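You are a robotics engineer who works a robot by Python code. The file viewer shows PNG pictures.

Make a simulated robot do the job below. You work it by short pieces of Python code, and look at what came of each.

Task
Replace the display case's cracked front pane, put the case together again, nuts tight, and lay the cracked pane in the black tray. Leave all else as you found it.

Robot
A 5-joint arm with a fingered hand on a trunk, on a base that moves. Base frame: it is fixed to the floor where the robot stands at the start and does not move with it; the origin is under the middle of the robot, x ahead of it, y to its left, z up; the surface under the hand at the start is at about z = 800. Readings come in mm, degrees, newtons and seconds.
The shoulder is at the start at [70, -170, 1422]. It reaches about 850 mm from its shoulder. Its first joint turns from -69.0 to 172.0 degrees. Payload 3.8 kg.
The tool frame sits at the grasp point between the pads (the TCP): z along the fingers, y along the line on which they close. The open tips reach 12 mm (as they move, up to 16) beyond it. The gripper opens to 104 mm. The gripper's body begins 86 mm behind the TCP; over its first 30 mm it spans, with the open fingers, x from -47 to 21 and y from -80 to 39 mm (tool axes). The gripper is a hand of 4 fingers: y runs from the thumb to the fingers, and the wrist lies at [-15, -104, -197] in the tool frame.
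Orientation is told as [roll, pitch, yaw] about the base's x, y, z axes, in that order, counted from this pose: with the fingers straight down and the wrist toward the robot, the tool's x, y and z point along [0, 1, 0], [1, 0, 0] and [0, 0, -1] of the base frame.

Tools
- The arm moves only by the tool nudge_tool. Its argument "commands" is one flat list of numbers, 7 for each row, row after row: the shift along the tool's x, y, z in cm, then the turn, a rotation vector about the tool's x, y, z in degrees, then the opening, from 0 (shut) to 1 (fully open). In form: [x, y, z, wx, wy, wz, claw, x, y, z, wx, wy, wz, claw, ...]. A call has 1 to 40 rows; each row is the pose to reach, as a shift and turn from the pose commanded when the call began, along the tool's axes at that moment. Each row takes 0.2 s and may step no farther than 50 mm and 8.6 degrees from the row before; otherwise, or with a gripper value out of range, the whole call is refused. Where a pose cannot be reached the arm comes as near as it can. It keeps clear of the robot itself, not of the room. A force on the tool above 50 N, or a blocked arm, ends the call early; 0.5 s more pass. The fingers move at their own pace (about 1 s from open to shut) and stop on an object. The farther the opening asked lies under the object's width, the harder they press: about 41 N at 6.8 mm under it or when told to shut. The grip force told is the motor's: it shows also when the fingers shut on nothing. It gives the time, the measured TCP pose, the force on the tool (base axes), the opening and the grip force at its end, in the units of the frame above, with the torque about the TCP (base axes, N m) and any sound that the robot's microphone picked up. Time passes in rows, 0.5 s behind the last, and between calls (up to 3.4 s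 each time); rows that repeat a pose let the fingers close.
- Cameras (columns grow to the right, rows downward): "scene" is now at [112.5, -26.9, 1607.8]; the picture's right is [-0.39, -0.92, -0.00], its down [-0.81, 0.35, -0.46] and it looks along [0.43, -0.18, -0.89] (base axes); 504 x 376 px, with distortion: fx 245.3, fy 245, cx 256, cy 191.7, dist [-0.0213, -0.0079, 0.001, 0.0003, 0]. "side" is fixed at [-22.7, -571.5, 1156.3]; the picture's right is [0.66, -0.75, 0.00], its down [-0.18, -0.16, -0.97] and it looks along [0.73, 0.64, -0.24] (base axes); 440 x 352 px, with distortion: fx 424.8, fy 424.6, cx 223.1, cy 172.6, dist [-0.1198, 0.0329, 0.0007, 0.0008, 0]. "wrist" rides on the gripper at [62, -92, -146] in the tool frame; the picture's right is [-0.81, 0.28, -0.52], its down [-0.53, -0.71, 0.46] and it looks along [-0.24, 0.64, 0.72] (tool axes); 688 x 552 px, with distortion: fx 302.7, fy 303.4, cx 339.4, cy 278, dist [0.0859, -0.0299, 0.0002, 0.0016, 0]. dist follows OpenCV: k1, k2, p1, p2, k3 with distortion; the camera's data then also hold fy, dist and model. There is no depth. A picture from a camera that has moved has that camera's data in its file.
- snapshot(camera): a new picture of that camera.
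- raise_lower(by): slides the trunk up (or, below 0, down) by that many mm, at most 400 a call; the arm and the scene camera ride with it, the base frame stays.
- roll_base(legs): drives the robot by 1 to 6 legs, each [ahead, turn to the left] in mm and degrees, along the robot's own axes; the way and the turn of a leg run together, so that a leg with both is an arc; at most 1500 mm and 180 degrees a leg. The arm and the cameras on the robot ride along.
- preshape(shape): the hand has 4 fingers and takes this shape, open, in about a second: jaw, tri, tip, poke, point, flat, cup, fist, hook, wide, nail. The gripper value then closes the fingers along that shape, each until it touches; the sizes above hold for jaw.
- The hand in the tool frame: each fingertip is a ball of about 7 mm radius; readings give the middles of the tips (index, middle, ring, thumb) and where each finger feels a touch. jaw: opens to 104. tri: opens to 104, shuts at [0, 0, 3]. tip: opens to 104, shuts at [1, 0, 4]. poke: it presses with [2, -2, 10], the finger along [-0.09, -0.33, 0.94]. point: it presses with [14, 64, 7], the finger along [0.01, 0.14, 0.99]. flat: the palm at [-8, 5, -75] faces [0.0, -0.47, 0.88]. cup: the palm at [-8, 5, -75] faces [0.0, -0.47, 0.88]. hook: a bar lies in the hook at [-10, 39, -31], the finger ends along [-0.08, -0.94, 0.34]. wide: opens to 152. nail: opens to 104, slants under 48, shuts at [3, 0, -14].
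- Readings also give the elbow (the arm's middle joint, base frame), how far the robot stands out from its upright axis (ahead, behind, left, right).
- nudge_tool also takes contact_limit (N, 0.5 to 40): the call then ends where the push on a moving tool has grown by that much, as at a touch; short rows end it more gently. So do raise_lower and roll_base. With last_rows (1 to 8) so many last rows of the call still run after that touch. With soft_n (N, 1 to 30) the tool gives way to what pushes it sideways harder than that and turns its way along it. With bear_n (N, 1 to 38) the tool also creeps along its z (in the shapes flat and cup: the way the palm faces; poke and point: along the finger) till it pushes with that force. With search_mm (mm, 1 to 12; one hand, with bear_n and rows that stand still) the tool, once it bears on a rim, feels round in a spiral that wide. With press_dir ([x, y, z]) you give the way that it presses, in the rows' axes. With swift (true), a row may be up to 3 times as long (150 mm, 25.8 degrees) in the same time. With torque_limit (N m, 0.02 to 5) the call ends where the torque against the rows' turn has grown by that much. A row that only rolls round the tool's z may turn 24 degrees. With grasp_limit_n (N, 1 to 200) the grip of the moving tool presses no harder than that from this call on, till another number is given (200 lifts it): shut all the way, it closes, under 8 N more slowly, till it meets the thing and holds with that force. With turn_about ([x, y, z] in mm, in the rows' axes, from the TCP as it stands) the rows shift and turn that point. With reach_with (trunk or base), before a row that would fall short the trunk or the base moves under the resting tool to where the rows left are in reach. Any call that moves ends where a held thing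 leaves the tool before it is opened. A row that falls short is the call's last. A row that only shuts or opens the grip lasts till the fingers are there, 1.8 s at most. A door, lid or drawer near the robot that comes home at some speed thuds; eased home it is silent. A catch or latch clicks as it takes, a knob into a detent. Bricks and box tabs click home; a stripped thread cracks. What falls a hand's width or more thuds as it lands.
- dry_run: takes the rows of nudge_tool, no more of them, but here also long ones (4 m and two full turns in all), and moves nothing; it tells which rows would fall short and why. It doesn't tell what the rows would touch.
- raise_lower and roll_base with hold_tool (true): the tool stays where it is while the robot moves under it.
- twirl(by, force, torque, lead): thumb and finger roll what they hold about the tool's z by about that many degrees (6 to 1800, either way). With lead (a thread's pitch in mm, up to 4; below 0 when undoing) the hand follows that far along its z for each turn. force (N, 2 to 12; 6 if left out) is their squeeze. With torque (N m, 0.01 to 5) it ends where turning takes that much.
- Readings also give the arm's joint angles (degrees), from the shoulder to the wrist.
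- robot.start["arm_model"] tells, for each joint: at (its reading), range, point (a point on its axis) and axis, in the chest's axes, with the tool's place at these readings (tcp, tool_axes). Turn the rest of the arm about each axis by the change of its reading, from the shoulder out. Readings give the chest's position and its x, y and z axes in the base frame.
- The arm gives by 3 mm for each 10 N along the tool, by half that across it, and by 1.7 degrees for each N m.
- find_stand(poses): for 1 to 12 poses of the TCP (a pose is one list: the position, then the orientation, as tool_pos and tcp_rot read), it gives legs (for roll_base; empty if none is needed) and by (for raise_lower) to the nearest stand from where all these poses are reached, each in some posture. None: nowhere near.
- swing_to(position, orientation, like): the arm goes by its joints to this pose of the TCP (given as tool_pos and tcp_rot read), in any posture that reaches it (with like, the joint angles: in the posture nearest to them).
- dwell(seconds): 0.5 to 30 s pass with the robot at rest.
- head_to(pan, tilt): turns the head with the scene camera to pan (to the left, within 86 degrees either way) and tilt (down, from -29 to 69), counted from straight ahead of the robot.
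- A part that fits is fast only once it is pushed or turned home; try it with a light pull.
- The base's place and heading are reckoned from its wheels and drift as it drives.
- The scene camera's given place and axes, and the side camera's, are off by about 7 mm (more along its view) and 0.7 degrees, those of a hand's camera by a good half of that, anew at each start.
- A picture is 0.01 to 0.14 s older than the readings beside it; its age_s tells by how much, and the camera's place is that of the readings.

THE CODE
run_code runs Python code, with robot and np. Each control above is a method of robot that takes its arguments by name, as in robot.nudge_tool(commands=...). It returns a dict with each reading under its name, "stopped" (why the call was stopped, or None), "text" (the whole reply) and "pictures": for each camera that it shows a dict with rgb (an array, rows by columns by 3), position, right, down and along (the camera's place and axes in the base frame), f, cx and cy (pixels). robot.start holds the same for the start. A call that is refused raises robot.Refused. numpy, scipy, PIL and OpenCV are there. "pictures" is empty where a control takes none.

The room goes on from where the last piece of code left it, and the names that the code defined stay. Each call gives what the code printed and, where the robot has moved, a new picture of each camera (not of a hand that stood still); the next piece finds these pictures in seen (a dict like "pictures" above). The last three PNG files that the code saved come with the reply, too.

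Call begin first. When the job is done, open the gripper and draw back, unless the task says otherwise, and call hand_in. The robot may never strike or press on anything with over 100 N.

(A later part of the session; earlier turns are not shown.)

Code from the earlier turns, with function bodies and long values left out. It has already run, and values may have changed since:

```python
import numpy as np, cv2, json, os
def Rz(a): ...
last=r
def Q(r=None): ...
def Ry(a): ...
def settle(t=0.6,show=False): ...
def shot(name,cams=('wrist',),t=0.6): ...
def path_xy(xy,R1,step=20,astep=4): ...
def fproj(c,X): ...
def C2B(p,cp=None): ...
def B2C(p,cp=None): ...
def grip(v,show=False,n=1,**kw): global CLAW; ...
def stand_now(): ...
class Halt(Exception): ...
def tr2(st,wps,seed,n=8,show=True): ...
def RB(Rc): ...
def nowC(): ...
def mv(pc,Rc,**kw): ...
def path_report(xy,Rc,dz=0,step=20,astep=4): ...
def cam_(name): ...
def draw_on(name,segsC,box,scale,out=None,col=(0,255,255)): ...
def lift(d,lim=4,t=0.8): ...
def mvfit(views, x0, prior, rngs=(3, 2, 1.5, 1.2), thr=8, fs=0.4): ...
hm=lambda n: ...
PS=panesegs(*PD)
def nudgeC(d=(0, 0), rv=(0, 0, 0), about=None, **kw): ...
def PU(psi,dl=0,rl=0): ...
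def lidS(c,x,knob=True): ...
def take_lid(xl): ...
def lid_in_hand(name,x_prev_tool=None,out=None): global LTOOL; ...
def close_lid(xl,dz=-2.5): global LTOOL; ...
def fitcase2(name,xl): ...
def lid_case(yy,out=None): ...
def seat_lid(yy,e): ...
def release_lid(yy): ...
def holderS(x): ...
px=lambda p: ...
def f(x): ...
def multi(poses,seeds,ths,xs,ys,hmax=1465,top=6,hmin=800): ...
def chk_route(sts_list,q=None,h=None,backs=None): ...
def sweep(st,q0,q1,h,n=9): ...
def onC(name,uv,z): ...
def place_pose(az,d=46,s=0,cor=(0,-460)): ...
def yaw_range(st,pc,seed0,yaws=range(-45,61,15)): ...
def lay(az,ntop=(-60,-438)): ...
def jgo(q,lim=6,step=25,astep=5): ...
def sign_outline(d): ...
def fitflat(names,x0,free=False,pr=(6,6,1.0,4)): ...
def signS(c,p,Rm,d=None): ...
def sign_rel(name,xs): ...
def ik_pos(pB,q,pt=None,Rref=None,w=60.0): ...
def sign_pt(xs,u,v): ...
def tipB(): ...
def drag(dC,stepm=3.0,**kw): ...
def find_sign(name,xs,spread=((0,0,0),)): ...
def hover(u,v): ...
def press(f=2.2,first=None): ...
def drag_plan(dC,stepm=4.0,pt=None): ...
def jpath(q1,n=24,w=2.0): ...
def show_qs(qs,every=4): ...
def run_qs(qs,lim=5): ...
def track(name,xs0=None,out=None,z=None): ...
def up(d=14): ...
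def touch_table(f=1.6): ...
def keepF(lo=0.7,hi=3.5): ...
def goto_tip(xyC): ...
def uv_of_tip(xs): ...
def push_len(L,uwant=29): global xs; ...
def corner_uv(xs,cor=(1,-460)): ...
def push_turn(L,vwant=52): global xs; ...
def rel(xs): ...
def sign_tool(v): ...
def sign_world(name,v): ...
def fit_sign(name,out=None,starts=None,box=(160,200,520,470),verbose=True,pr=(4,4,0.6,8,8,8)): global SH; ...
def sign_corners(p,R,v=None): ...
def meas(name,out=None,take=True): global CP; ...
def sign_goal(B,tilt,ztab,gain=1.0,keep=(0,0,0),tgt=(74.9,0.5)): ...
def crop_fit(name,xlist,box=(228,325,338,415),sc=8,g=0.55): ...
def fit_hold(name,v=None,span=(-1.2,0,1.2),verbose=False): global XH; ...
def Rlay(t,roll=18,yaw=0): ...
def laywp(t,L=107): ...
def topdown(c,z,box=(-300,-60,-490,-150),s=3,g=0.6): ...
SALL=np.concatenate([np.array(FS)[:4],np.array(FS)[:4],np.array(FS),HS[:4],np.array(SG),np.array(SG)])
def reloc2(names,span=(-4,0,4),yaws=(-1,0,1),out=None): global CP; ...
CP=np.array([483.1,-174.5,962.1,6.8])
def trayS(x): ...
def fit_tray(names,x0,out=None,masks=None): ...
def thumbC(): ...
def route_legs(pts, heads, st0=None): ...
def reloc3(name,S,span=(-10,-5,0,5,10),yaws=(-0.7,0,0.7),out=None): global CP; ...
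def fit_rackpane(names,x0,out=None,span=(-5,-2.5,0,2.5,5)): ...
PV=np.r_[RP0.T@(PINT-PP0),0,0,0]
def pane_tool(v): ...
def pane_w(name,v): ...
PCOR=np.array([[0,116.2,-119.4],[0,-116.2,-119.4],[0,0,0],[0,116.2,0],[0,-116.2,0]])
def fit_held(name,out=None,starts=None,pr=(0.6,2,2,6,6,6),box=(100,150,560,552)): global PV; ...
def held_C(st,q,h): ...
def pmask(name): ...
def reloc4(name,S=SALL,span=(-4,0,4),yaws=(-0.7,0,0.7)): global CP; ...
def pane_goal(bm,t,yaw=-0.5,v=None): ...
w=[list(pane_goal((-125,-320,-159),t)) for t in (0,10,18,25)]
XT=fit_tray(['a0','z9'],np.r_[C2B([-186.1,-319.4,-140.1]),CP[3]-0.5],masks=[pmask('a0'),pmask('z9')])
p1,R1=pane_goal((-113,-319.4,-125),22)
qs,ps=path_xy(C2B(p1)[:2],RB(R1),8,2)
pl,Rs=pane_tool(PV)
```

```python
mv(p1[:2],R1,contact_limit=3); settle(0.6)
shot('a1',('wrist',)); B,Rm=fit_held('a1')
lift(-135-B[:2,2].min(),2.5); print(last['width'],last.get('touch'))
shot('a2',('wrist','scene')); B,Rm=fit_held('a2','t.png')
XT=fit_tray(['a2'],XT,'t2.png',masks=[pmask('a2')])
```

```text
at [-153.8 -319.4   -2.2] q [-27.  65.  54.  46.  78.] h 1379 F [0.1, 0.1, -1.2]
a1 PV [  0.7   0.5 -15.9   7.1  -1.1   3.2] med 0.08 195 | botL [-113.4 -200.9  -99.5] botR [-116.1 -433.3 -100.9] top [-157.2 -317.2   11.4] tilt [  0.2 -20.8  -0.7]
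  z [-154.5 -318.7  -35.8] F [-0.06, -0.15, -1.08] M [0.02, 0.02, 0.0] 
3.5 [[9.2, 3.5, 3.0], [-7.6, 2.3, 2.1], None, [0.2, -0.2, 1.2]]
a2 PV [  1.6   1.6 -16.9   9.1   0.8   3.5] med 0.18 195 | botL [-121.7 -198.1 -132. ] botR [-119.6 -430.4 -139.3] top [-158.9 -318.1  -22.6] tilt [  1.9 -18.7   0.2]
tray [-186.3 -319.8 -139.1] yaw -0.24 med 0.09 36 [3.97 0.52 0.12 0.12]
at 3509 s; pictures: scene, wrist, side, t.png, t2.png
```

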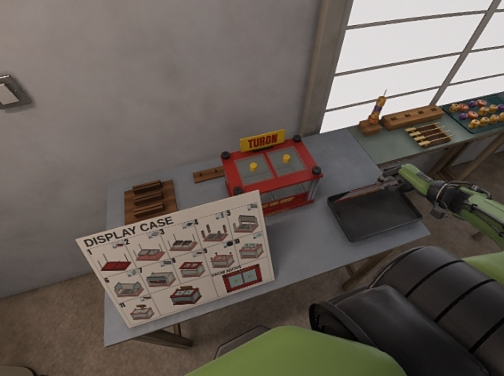

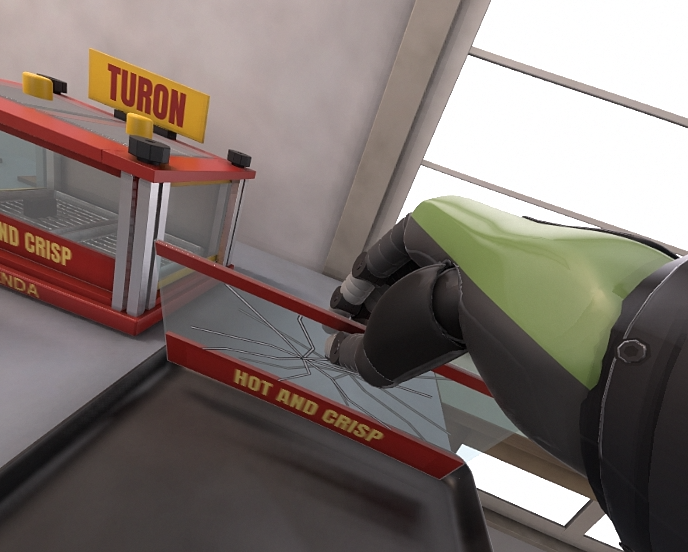

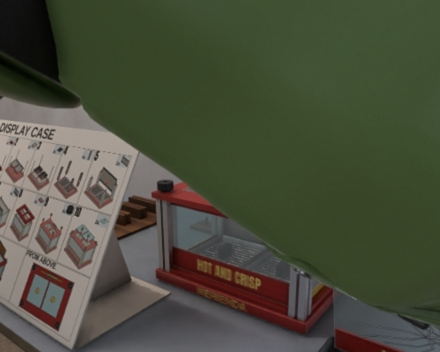

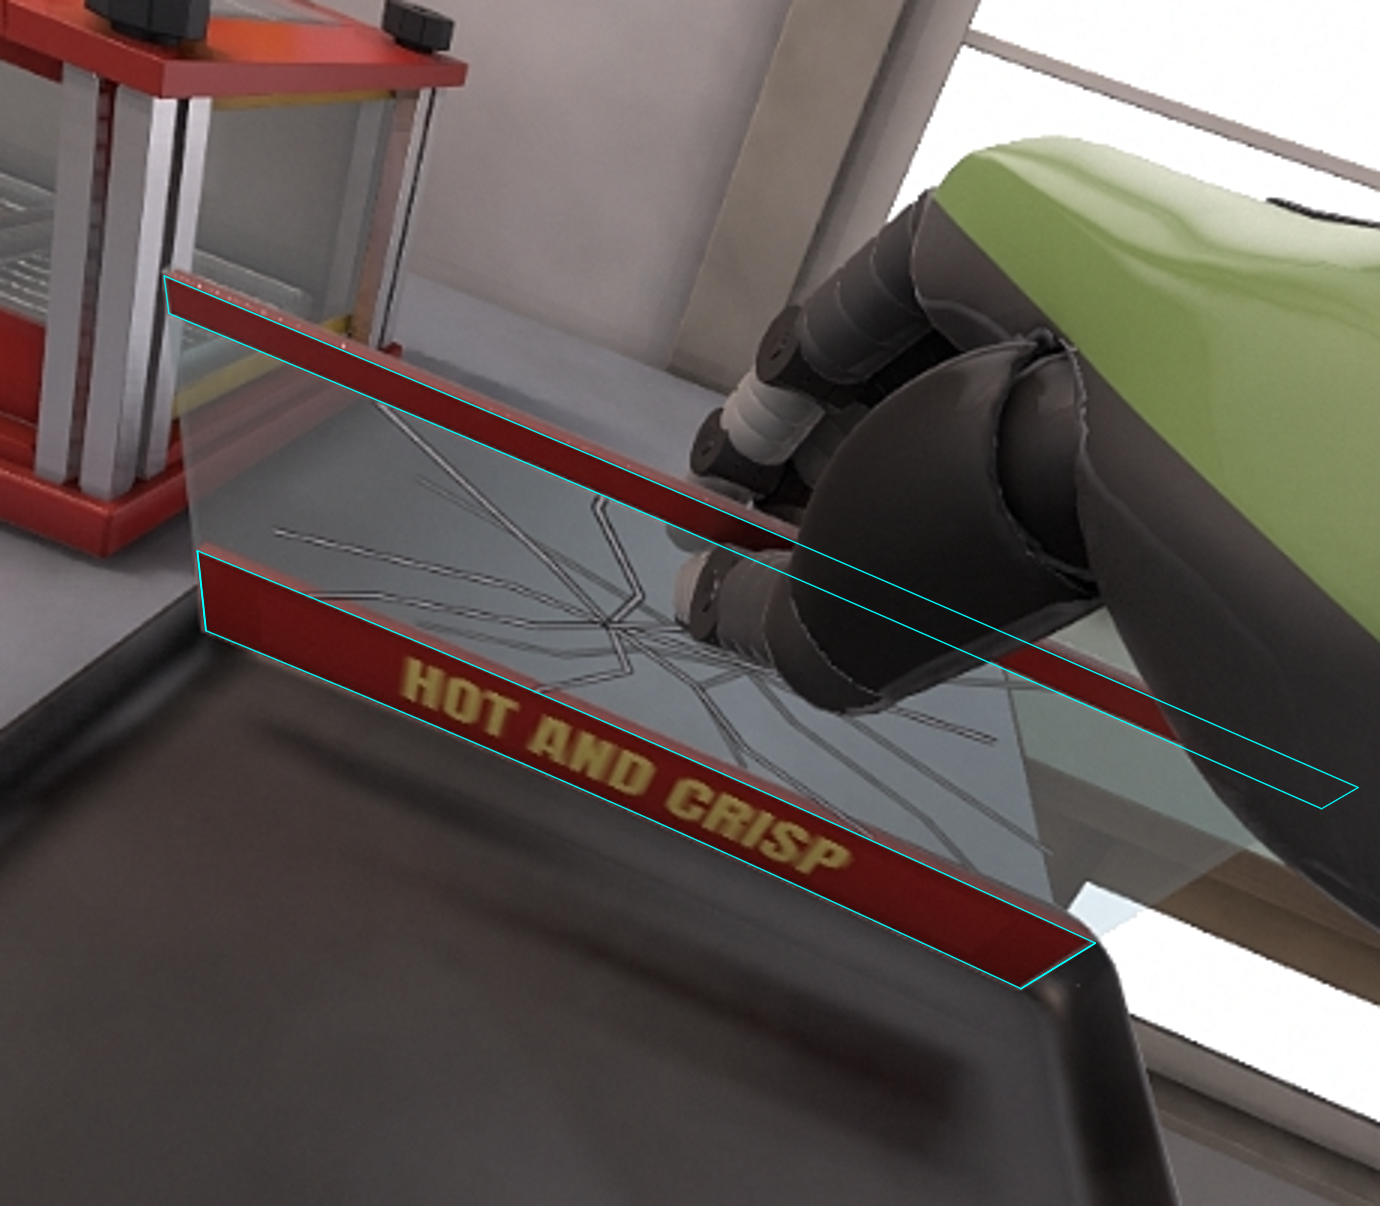

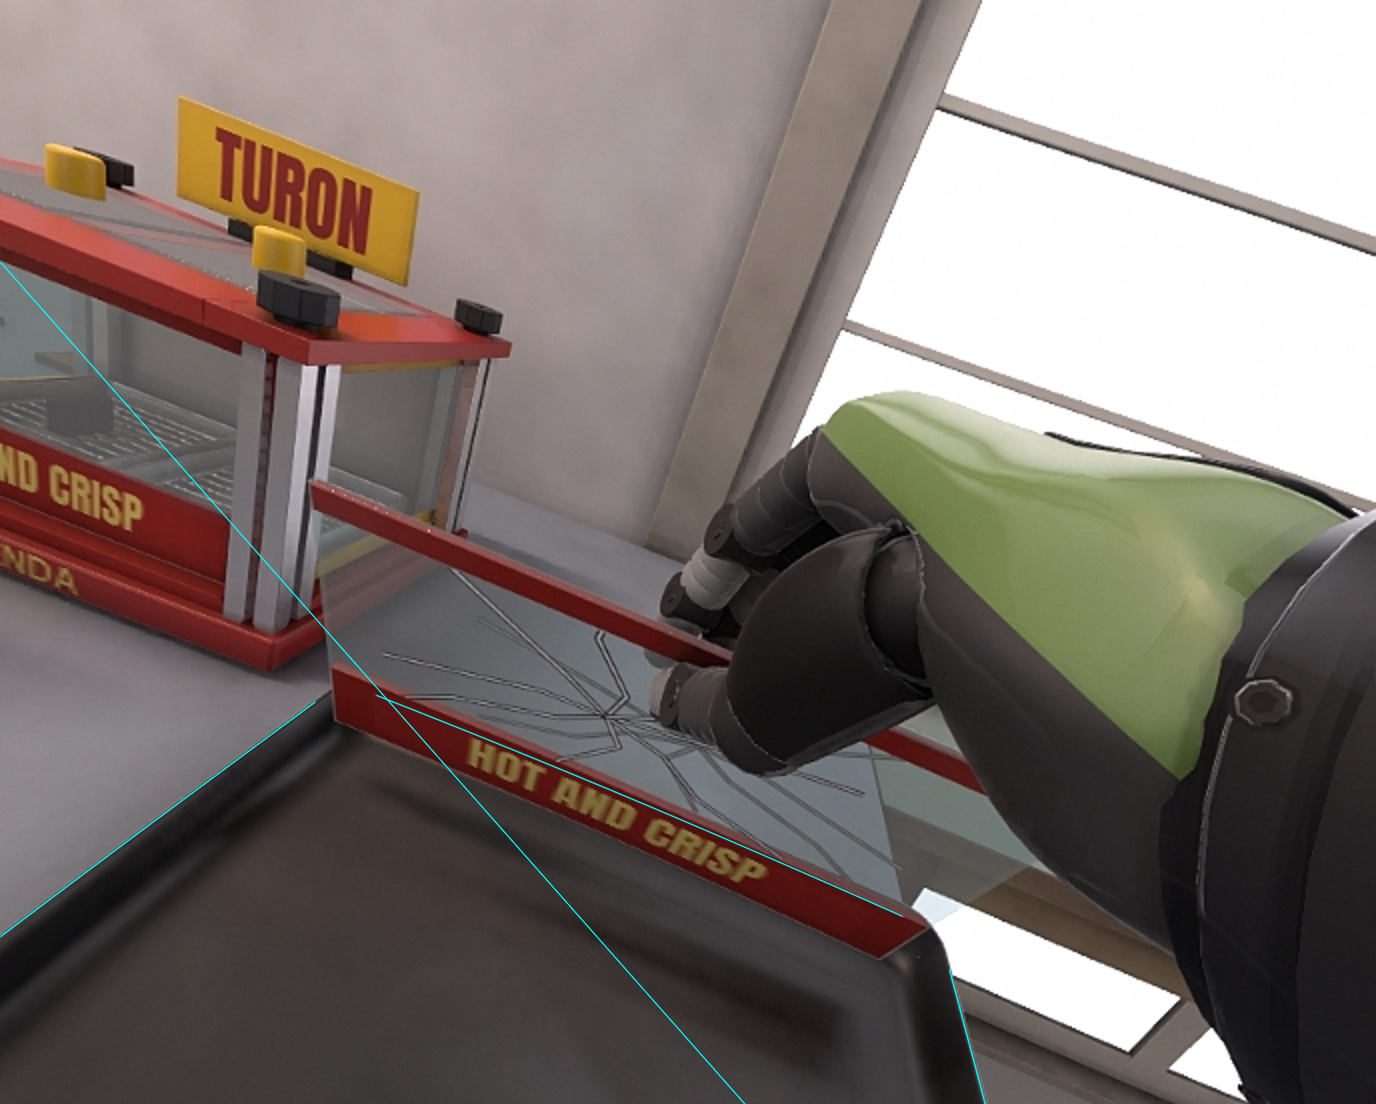

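```python
nudgeC((7,-4),contact_limit=3)
shot('a3',('wrist',)); B,Rm=fit_held('a3')
lift(-152-B[:2,2].min(),2.5)
shot('a4',('wrist',)); B,Rm=fit_held('a4')
for i in range(7):
    try: lift(-2,2.5,1.0)
    except Halt as e: print('halt'); break
    if last['mean force'][2]>-0.3: break
shot('a5',('wrist','scene')); B,Rm=fit_held('a5','t.png'); print(last['width'],last.get('touch'))
```

```text
a3 PV [  2.5   3.2 -17.6   9.1   1.6   2.9] med 0.18 192 | botL [-117.4 -204.2 -132.2] botR [-113.2 -436.4 -140.7] top [-153.9 -325.2  -23.6] tilt [  2.3 -18.9   0.7]
  z [-149.  -322.6  -47.8] F [-0.22, -0.25, -0.98] M [0.02, 0.02, 0.04] 
a4 PV [  2.3   0.5 -17.5   9.    0.4   5.4] med 0.13 195 | botL [-112.9 -200.8 -142.2] botR [-118.6 -433.  -150.8] top [-153.1 -320.2  -33.1] tilt [  1.9 -18.2  -1.7]
  z [-147.3 -323.1  -49.9] F [-0.17, -0.15, -0.84] M [0.01, 0.04, 0.02] 
  z [-148.3 -322.7  -51.3] F [0.09, -0.07, -1.02] M [-0.03, 0.02, 0.01] 
  z [-148.6 -323.1  -54.1] F [-0.09, -0.15, -0.62] M [0.01, 0.03, -0.03] 
  z [-148.4 -323.2  -56.1] F [-0.44, -0.17, -0.67] M [-0.03, 0.0, 0.04] 
  z [-148.4 -322.5  -57.9] F [-0.38, 0.28, 0.2] M [-0.03, -0.02, 0.02] 
a5 PV [  0.6  -0.2 -15.6   9.   -0.9   3.2] med 0.19 194 | botL [-111.8 -203.7 -158.1] botR [-112.9 -436.1 -157.6] top [-151.1 -319.5  -44.9] tilt [ -0.2 -19.   -0.3]
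3.2 [[7.7, 3.3, 2.3], [-8.9, 2.3, 1.7], None, [-0.2, -1.7, 3.6]]
at 3524 s; pictures: scene, wrist, side, t.png
```

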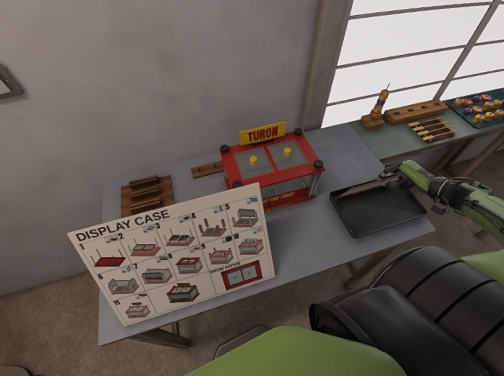

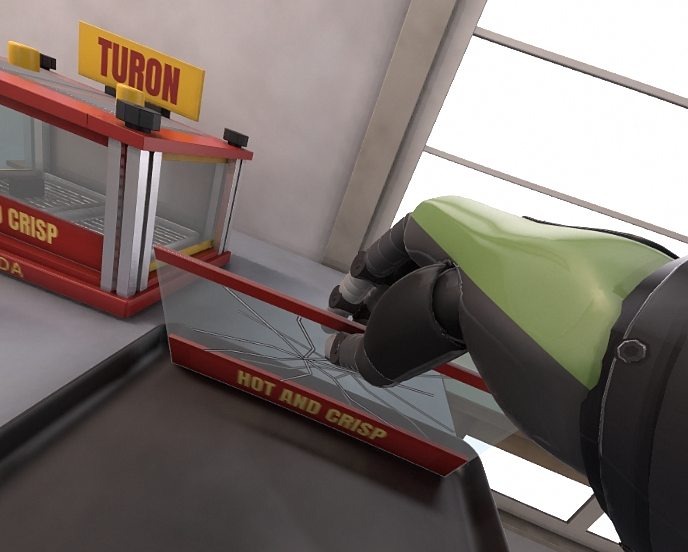

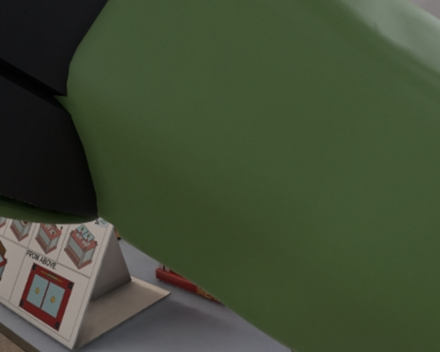

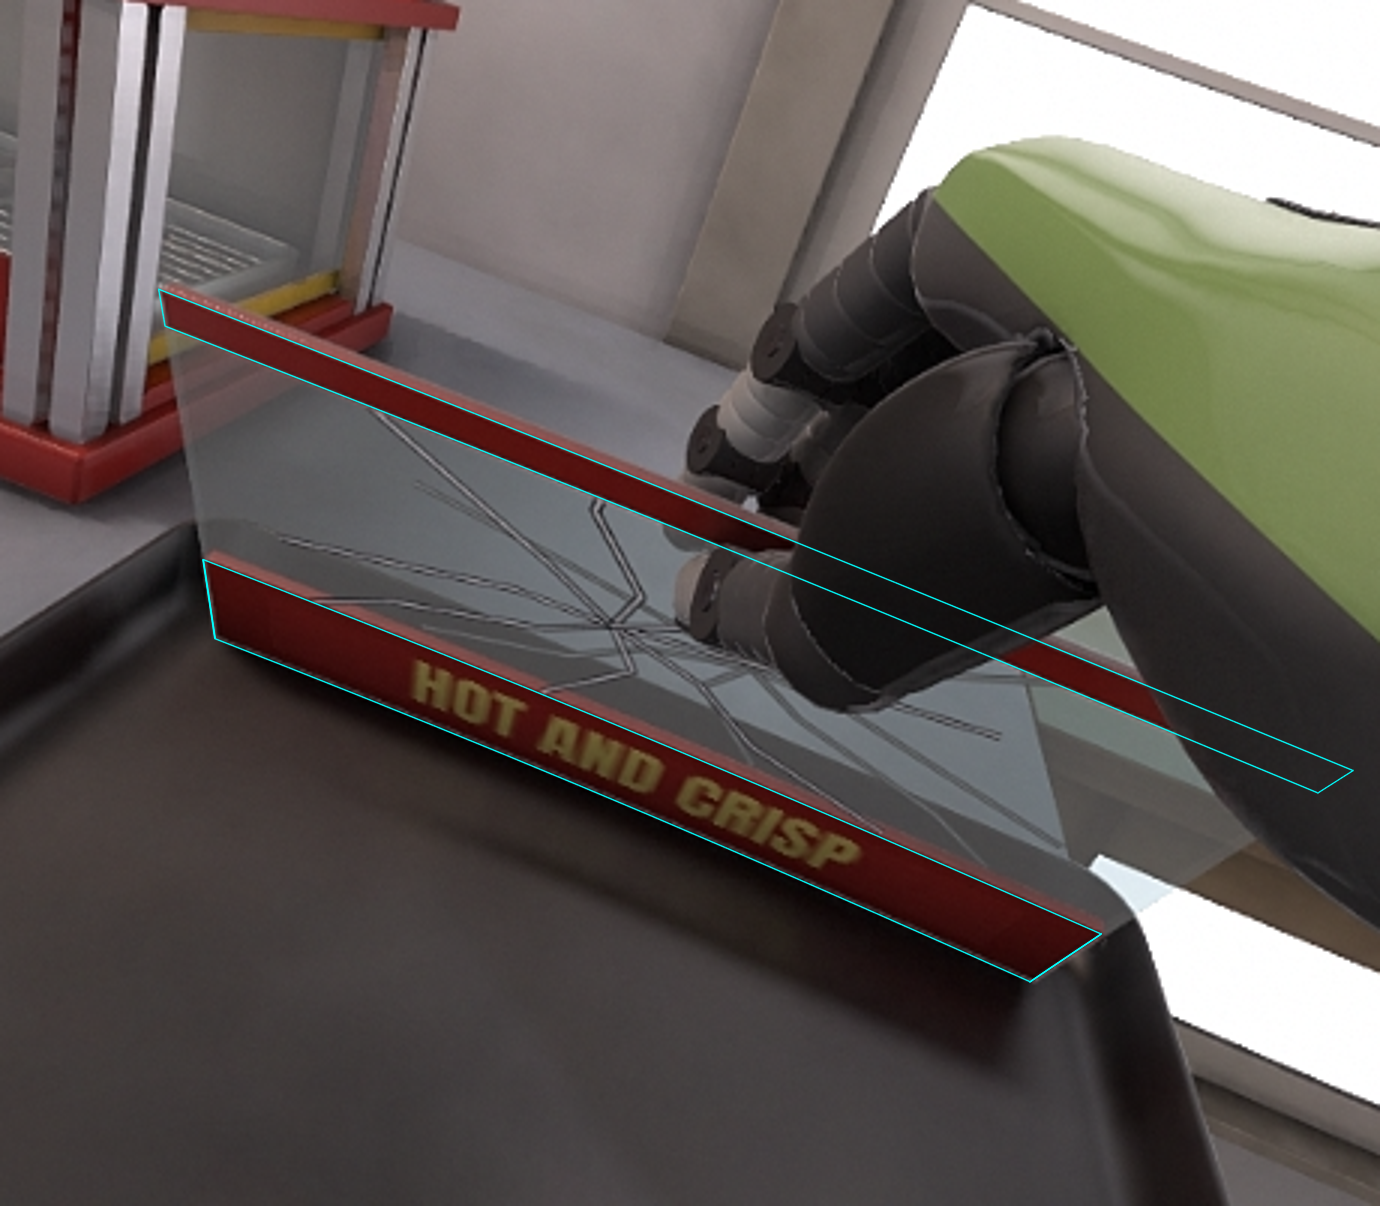

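```python
def lean_pose(x):
    Rp=Rz(x[3])@Ry(-x[2]); top=np.array([x[0],x[1],x[4]])+Rp@[1.6,0,119.4]   # x[0]: front-bottom corner
    return top,Rp
def leanS(x,c=None):
    top,Rp=lean_pose(x); S=np.array(PS).copy()
    if c is not None and (Rp.T@(B2C(np.array(c['position']))-top))[0]>0: S[:,:,0]=1.6
    return C2B((S@Rp.T+top).reshape(-1,3)).reshape(-1,2,3)
def fit_lean(name,ths,out=None,pr=(3,2,6,1.5,0.5),box=(60,150,600,552)):
    global XL
    c=cam_(name); m=hm(name); best=None
    for t in ths:
        x0=XL.copy(); x0[2]=t; x0[4]=-158.3
        x,med,E,sd=mvfit([(c,lambda x: leanS(x,c),m)],x0,pr,rngs=(3,2,1.5,1.2))
        sc=len(E[0])*np.exp(-med/0.4)
        if best is None or sc>best[0]: best=(sc,x,med,len(E[0]),sd)
    XL=best[1]; top,Rp=lean_pose(XL); edge=top-Rp@[1.6,0,0]
    print(name,'lean',XL.round(1),'med %.2f'%best[2],best[3],'sd',best[4].round(1),'edge',edge.round(1),'thumb',thumbC().round(1),'edge-thumb',(edge-thumbC()).round(1))
    if out: draw_on(name,B2C(leanS(XL,c).reshape(-1,3)).reshape(-1,2,3),box,3,out)
    return edge
XL=np.array([-113.8,-320,19,-0.3,-158.3])
for o in (0.1,0.2,0.32):
    try: grip(o)
    except Halt as e: print('halt',e)
    settle(0.8); print(o,last['fingertips'][3],last.get('touch'),last['mean force'])
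    shot('b_%d'%(o*100),('wrist',)); fit_lean('b_%d'%(o*100),XL[2]+np.arange(0,8,1.5),'t.png')
```

```text
0.1 [0.2, -8.8, 2.1] None [-0.09, 0.04, -0.03]
b_10 lean [-112.8 -320.    20.1   -0.6 -158.3] med 0.15 191 sd [0.1 0.1 0.  0.  0.1] edge [-153.8 -319.6  -46.2] thumb [-155.4 -322.2  -64. ] edge-thumb [ 1.6  2.7 17.8]
0.2 [-0.8, -19.0, 2.8] None [-0.24, -0.24, -0.23]
b_20 lean [-112.8 -319.8   25.3   -0.6 -158.3] med 0.16 205 sd [0.1 0.1 0.  0.  0.1] edge [-163.8 -319.2  -50.3] thumb [-163.9 -323.2  -69.7] edge-thumb [ 0.   4.  19.4]
0.32 [0.3, -24.6, 2.6] None [-0.24, 0.06, -0.04]
b_32 lean [-112.1 -320.2   29.    -0.5 -158.5] med 0.17 212 sd [0.1 0.1 0.  0.  0.1] edge [-170.  -319.8  -54. ] thumb [-169.  -322.4  -71.9] edge-thumb [-0.9  2.6 17.9]
at 3531 s; pictures: scene, wrist, side, t.png
```

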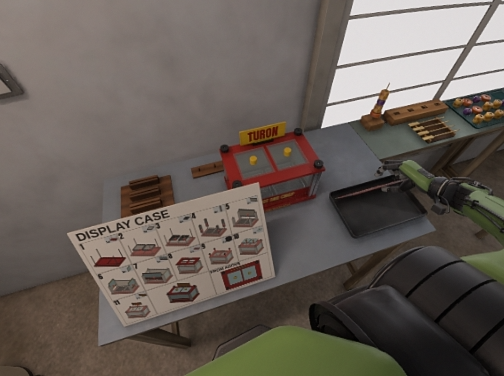

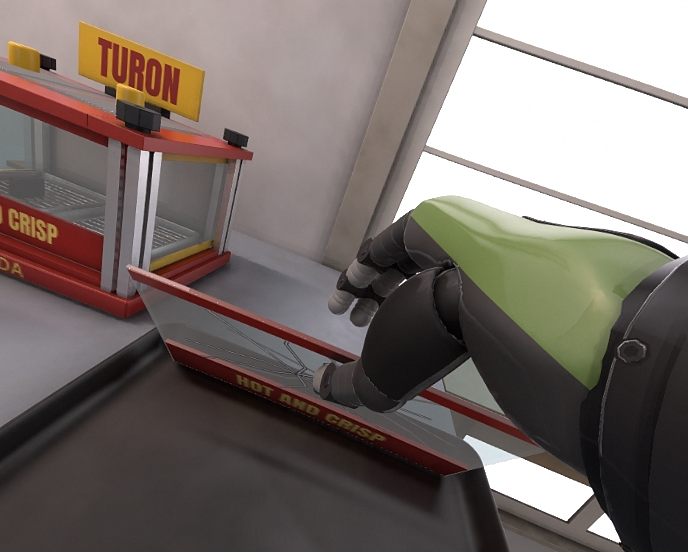

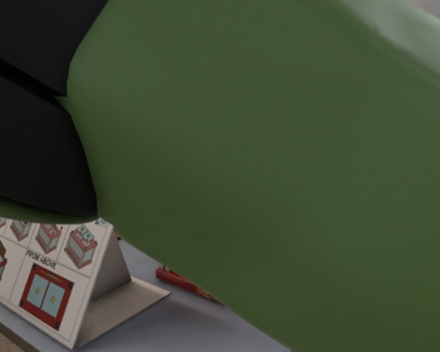

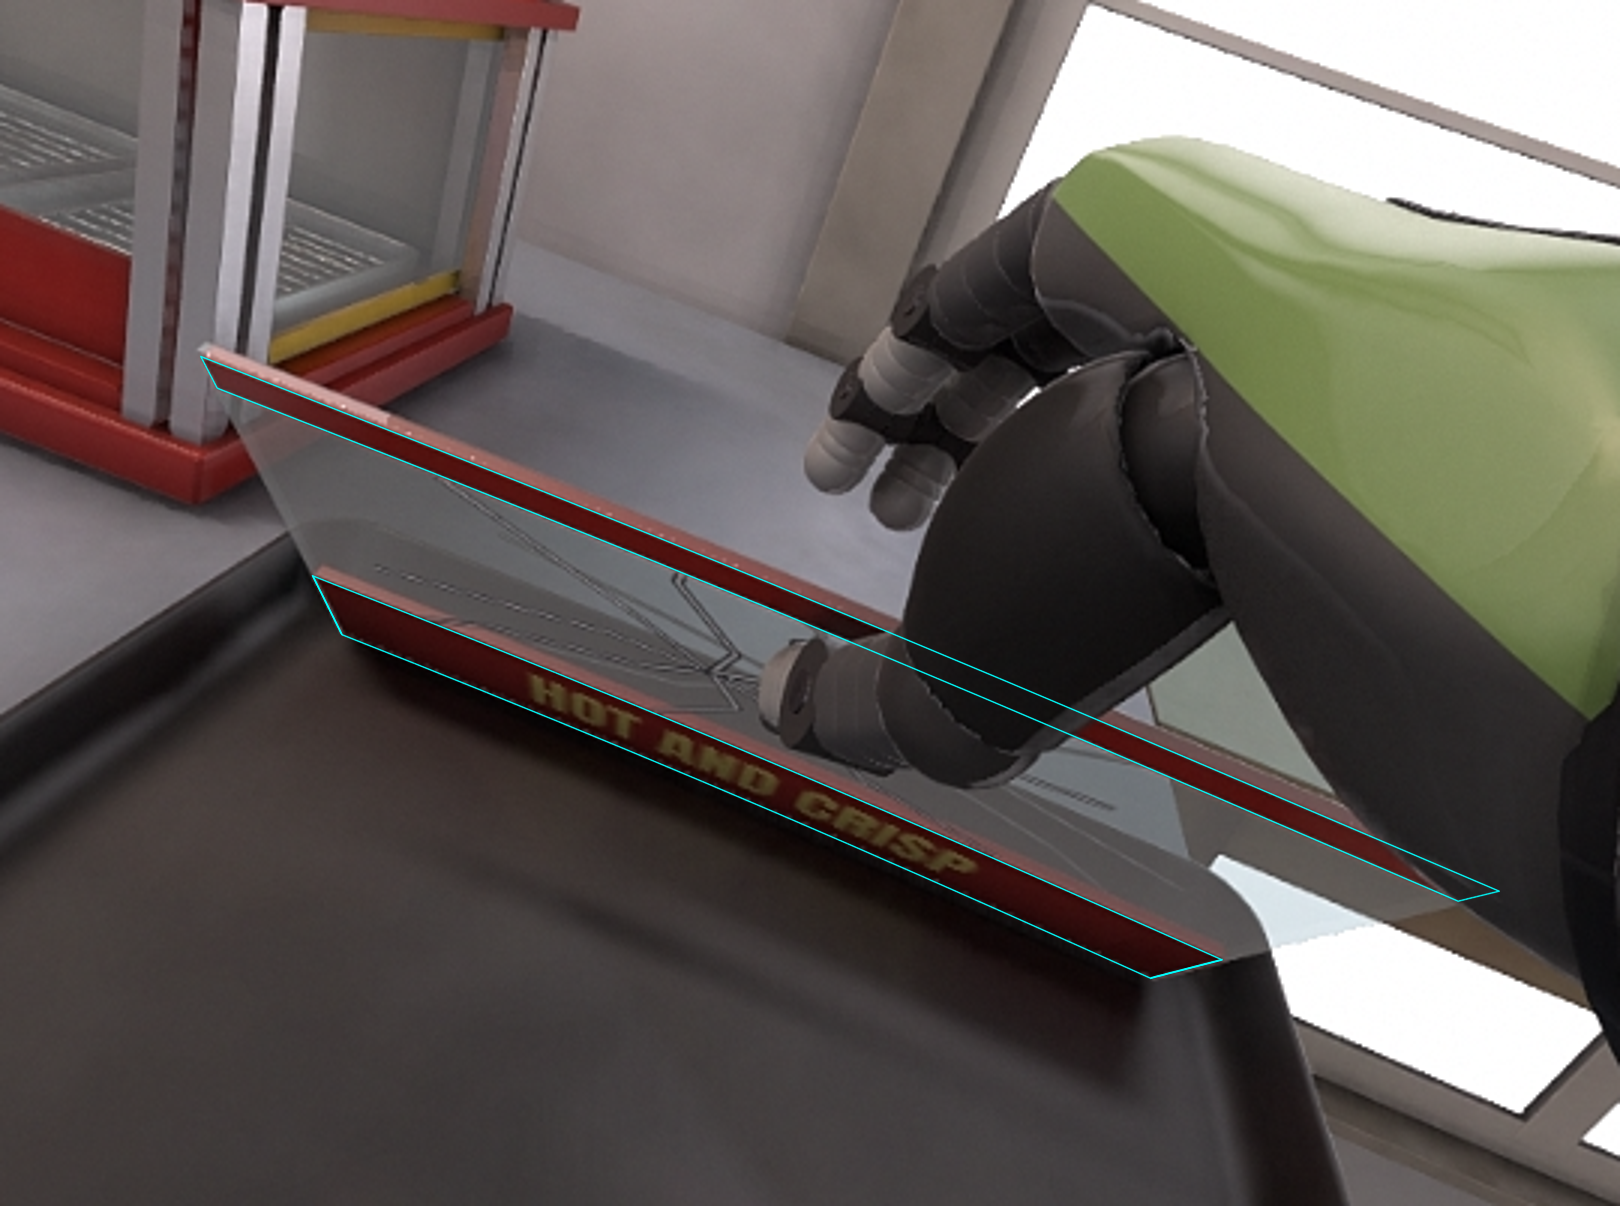

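```python
for o in (0.45,0.58,0.7,0.8):
    try: grip(o)
    except Halt as e: print('halt',e)
    settle(0.8); print(o,last['fingertips'][3],last.get('touch'),last['mean force'])
    nm='b_%d'%round(o*100); shot(nm,('wrist','scene')); e=fit_lean(nm,XL[2]+np.arange(0,7,1.5),'t.png',pr=(1.5,1,6,1,0.3))
    if (e-thumbC())[2]<9: break
```

```text
0.45 [0.3, -32.2, 2.4] [None, None, None, [-0.3, -23.6, 2.6]] [0.08, -0.06, -0.14]
b_45 lean [-107.9 -320.5   34.3   -0.3 -159.1] med 0.13 191 sd [0.2 0.1 0.  0.  0.2] edge [-175.1 -320.1  -60.4] thumb [-174.6 -322.5  -75.9] edge-thumb [-0.6  2.3 15.4]
0.58 [-0.8, -38.0, 3.2] [None, None, None, [1.3, -31.4, 1.9]] [-0.24, 0.11, -0.12]
b_58 lean [-105.2 -320.4   39.2   -0.3 -158.4] med 0.13 196 sd [0.2 0.2 0.  0.  0.2] edge [-180.6 -320.   -65.8] thumb [-180.5 -323.4  -79.6] edge-thumb [-0.1  3.4 13.8]
0.7 [-0.1, -44.5, 3.4] [None, None, None, [1.2, -38.2, -4.9]] [-0.05, -0.06, -0.14]
b_70 lean [-101.2 -325.2   43.9    0.2 -158.5] med 0.34 157 sd [0.3 0.8 0.  0.  0.3] edge [-184.  -325.5  -72.5] thumb [-186.2 -322.9  -82.7] edge-thumb [ 2.2 -2.6 10.2]
0.8 [0.4, -50.4, 3.0] [None, None, None, [0.2, -43.2, -2.2]] [-0.14, -0.18, 0.02]
b_80 lean [ -97.4 -325.6   47.7   -0.3 -158.3] med 0.25 174 sd [0.3 0.9 0.  0.  0.2] edge [-185.6 -325.1  -77.9] thumb [-191.6 -322.7  -85.1] edge-thumb [ 6.  -2.4  7.2]
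at 3540 s; pictures: scene, wrist, side, t.png
```

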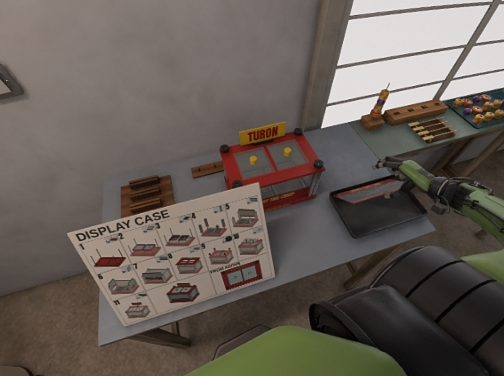

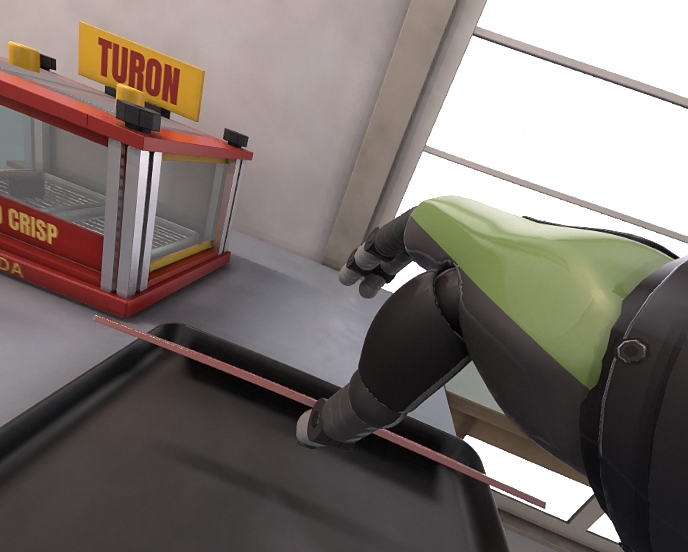

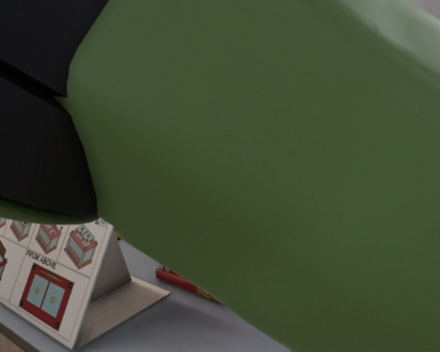

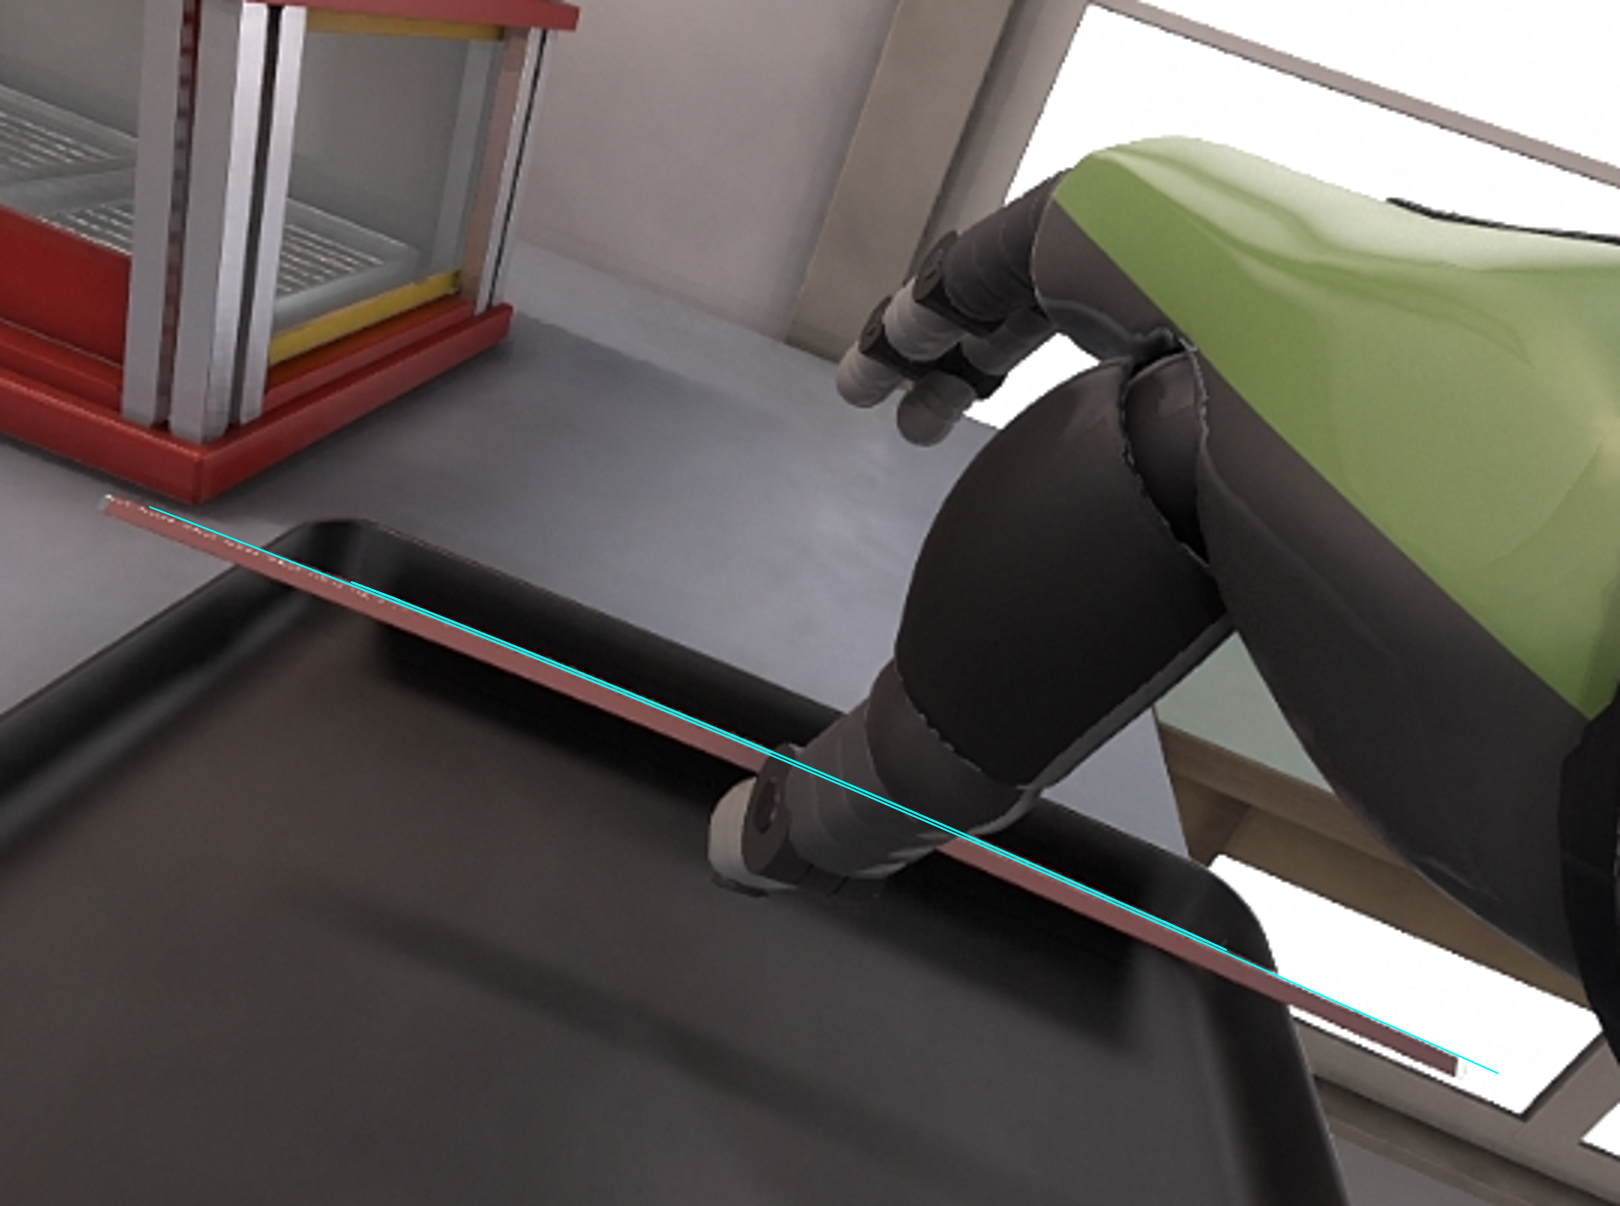

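```python
HG=np.array([-100.0,-158.3]); RK=nowC()[1]
def s_geo(ball,ramp=34):
    a=np.radians(ramp); n=np.array([np.cos(a),np.sin(a)]); d=np.array([-np.sin(a),np.cos(a)])
    b=np.array([ball[0],ball[2]])+7.3*n-HG
    s=np.sqrt(119.4**2-(b@n)**2)-b@d
    e=b+s*d
    return s,np.degrees(np.arctan2(-e[0],e[1]))
def rep(tag=''):
    settle(0.6); t=thumbC(); s,th=s_geo(t); tc=(last.get('touch') or [None]*4)[3]
    print('  ',tag,'thumb',t.round(1),'s_geo %.1f th %.1f'%(s,th),'touch s',None if tc is None else round(last['fingertips'][3][2]-tc[2],1),'F',last['mean force'])
    return s,th
s,th=rep('start')
lift(-9,2.5,0.5); s,th=rep('low')
p=nowC()[0]; path_report((p[0]-4,p[1]),RK)
mv((p[0]-4,p[1]),RK,contact_limit=2.5); s,th=rep('fwd')
shot('c_1',('wrist','scene'))
```

```text
start thumb [-190.9 -322.8  -85.3] s_geo 4.9 th 47.2 touch s 5.4 F [-0.31, 0.19, -0.29]
  z [-148.6 -323.1  -68. ] F [-0.05, 0.16, -0.06] M [-0.01, -0.04, -0.02] 
   low thumb [-190.  -323.6  -93.9] s_geo 11.6 th 49.2 touch s 11.4 F [-0.5, -0.11, -0.04]
path z -68.0 -73.0 -68.0 -73.0 sheet [357. 417. 391. 374. 387.] mg 39 q [-27.  65.  54.  46.  78.]
at [-152.3 -322.9  -72.5] q [-27.  65.  54.  46.  78.] h 1306 F [0.4, -0.4, -0.1]
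   fwd thumb [-195.4 -323.7  -99.2] s_geo 10.6 th 52.9 touch s 10.8 F [0.09, 0.37, 0.22]
at 3545 s; pictures: scene, wrist, side
```

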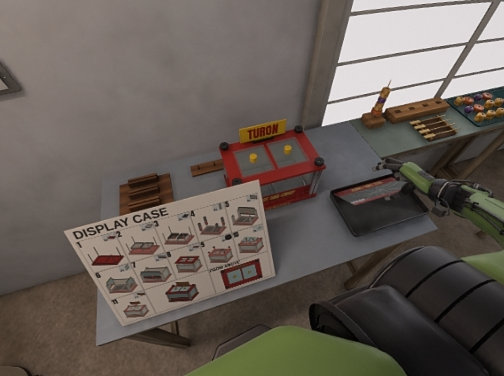

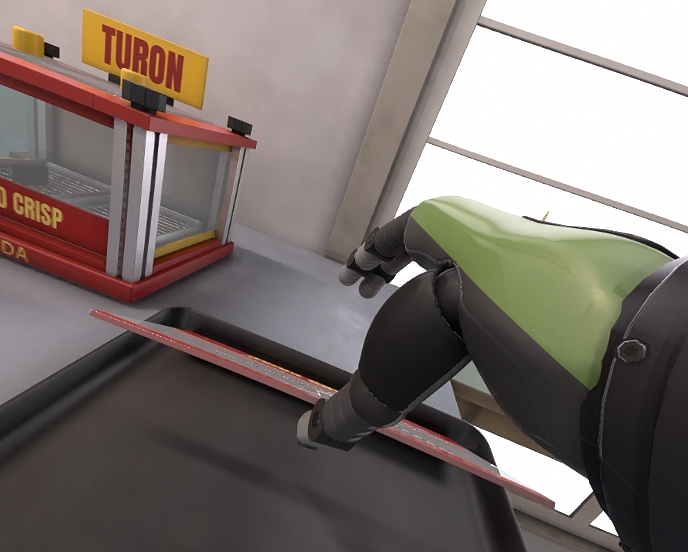

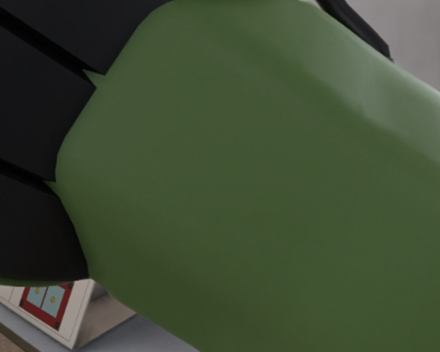

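```python
for i in range(24):
    t=thumbC()
    if t[2]<-141: break
    if s>10.0 and t[2]>-137:
        p=nowC()[0]; mv((p[0]-3.5,-322.8),RK,contact_limit=2.5); s,th=rep('fwd')
    else:
        lift(max(-6,-144-t[2]),2.5,0.5); s,th=rep('low')
    tc=(last.get('touch') or [None]*4)[3]
    if tc is None or abs((last['fingertips'][3][2]-tc[2])-s)>4.5: print('check'); break
shot('c_2',('wrist','scene'))
```

```text
at [-156.2 -322.   -76.1] q [-27.  65.  54.  47.  78.] h 1304 F [-0.7, 0.3, -0.8]
   fwd thumb [-199.3 -323.  -102.9] s_geo 9.5 th 55.6 touch s 10.7 F [-0.38, 0.13, -0.24]
  z [-156.6 -322.   -82. ] F [-0.13, -0.05, -0.32] M [-0.06, -0.03, 0.04] 
   low thumb [-199.7 -321.6 -108.8] s_geo 12.7 th 57.5 touch s 14.0 F [-0.43, -0.45, -0.21]
at [-160.9 -322.4  -86.1] q [-27.  65.  53.  47.  78.] h 1298 F [-0.9, 0.0, -0.7]
   fwd thumb [-203.5 -322.6 -112.7] s_geo 11.3 th 60.3 touch s 12.0 F [-0.84, -0.29, -0.15]
at [-163.5 -322.4  -90. ] q [-27.  64.  53.  48.  76.] h 1298 F [0.1, 0.1, 0.1]
   fwd thumb [-205.9 -322.9 -116. ] s_geo 10.7 th 62.4 touch s 9.8 F [-0.86, -0.09, -0.33]
at [-167.1 -323.3  -94. ] q [-27.  64.  52.  48.  77.] h 1298 F [-0.1, -0.1, -0.3]
   fwd thumb [-208.1 -323.8 -119.9] s_geo 10.4 th 64.6 touch s 6.1 F [-0.13, -0.43, -0.45]
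at [-170.2 -322.8  -96.7] q [-27.  63.  52.  48.  76.] h 1298 F [-0.8, -1.0, -0.6]
   fwd thumb [-211.8 -321.9 -123.1] s_geo 8.0 th 67.4 touch s 2.5 F [-0.18, 0.46, -0.31]
check
at 3558 s; pictures: scene, wrist, side
```

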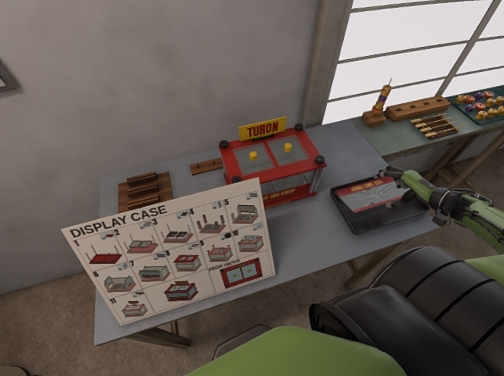

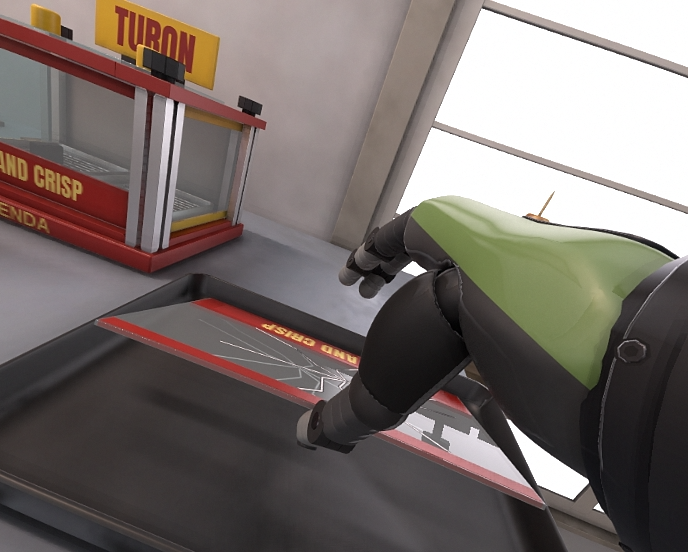

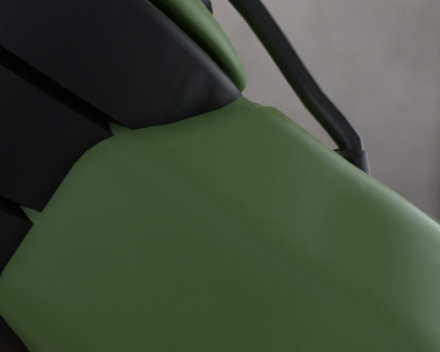

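```python
XL=np.array([-98,-320,68,-0.3,-158.3])
e=fit_lean('c_2',np.arange(66,72,1.0),'t.png',pr=(3,2,6,1,0.5),box=(40,230,600,552))
XT2=fit_tray(['c_2'],np.r_[C2B([-186.1,-319.4,-140.1]),CP[3]-0.4],'t2.png')
rep()
```

```text
c_2 lean [ -96.1 -319.5   70.9   -0.4 -159.4] med 0.17 185 sd [0.2 0.1 0.1 0.  0.1] edge [-208.9 -318.6 -120.3] thumb [-211.6 -322.3 -123. ] edge-thumb [2.7 3.7 2.7]
tray [-185.4 -319.6 -140.4] yaw -0.33 med 0.08 52 [0.13 0.06 0.06 0.1 ]
    thumb [-211.5 -322.9 -123.2] s_geo 8.4 th 67.3 touch s 0.6 F [-0.13, -0.64, -0.18]
at 3559 s; pictures: scene, wrist, side, t.png, t2.png
```

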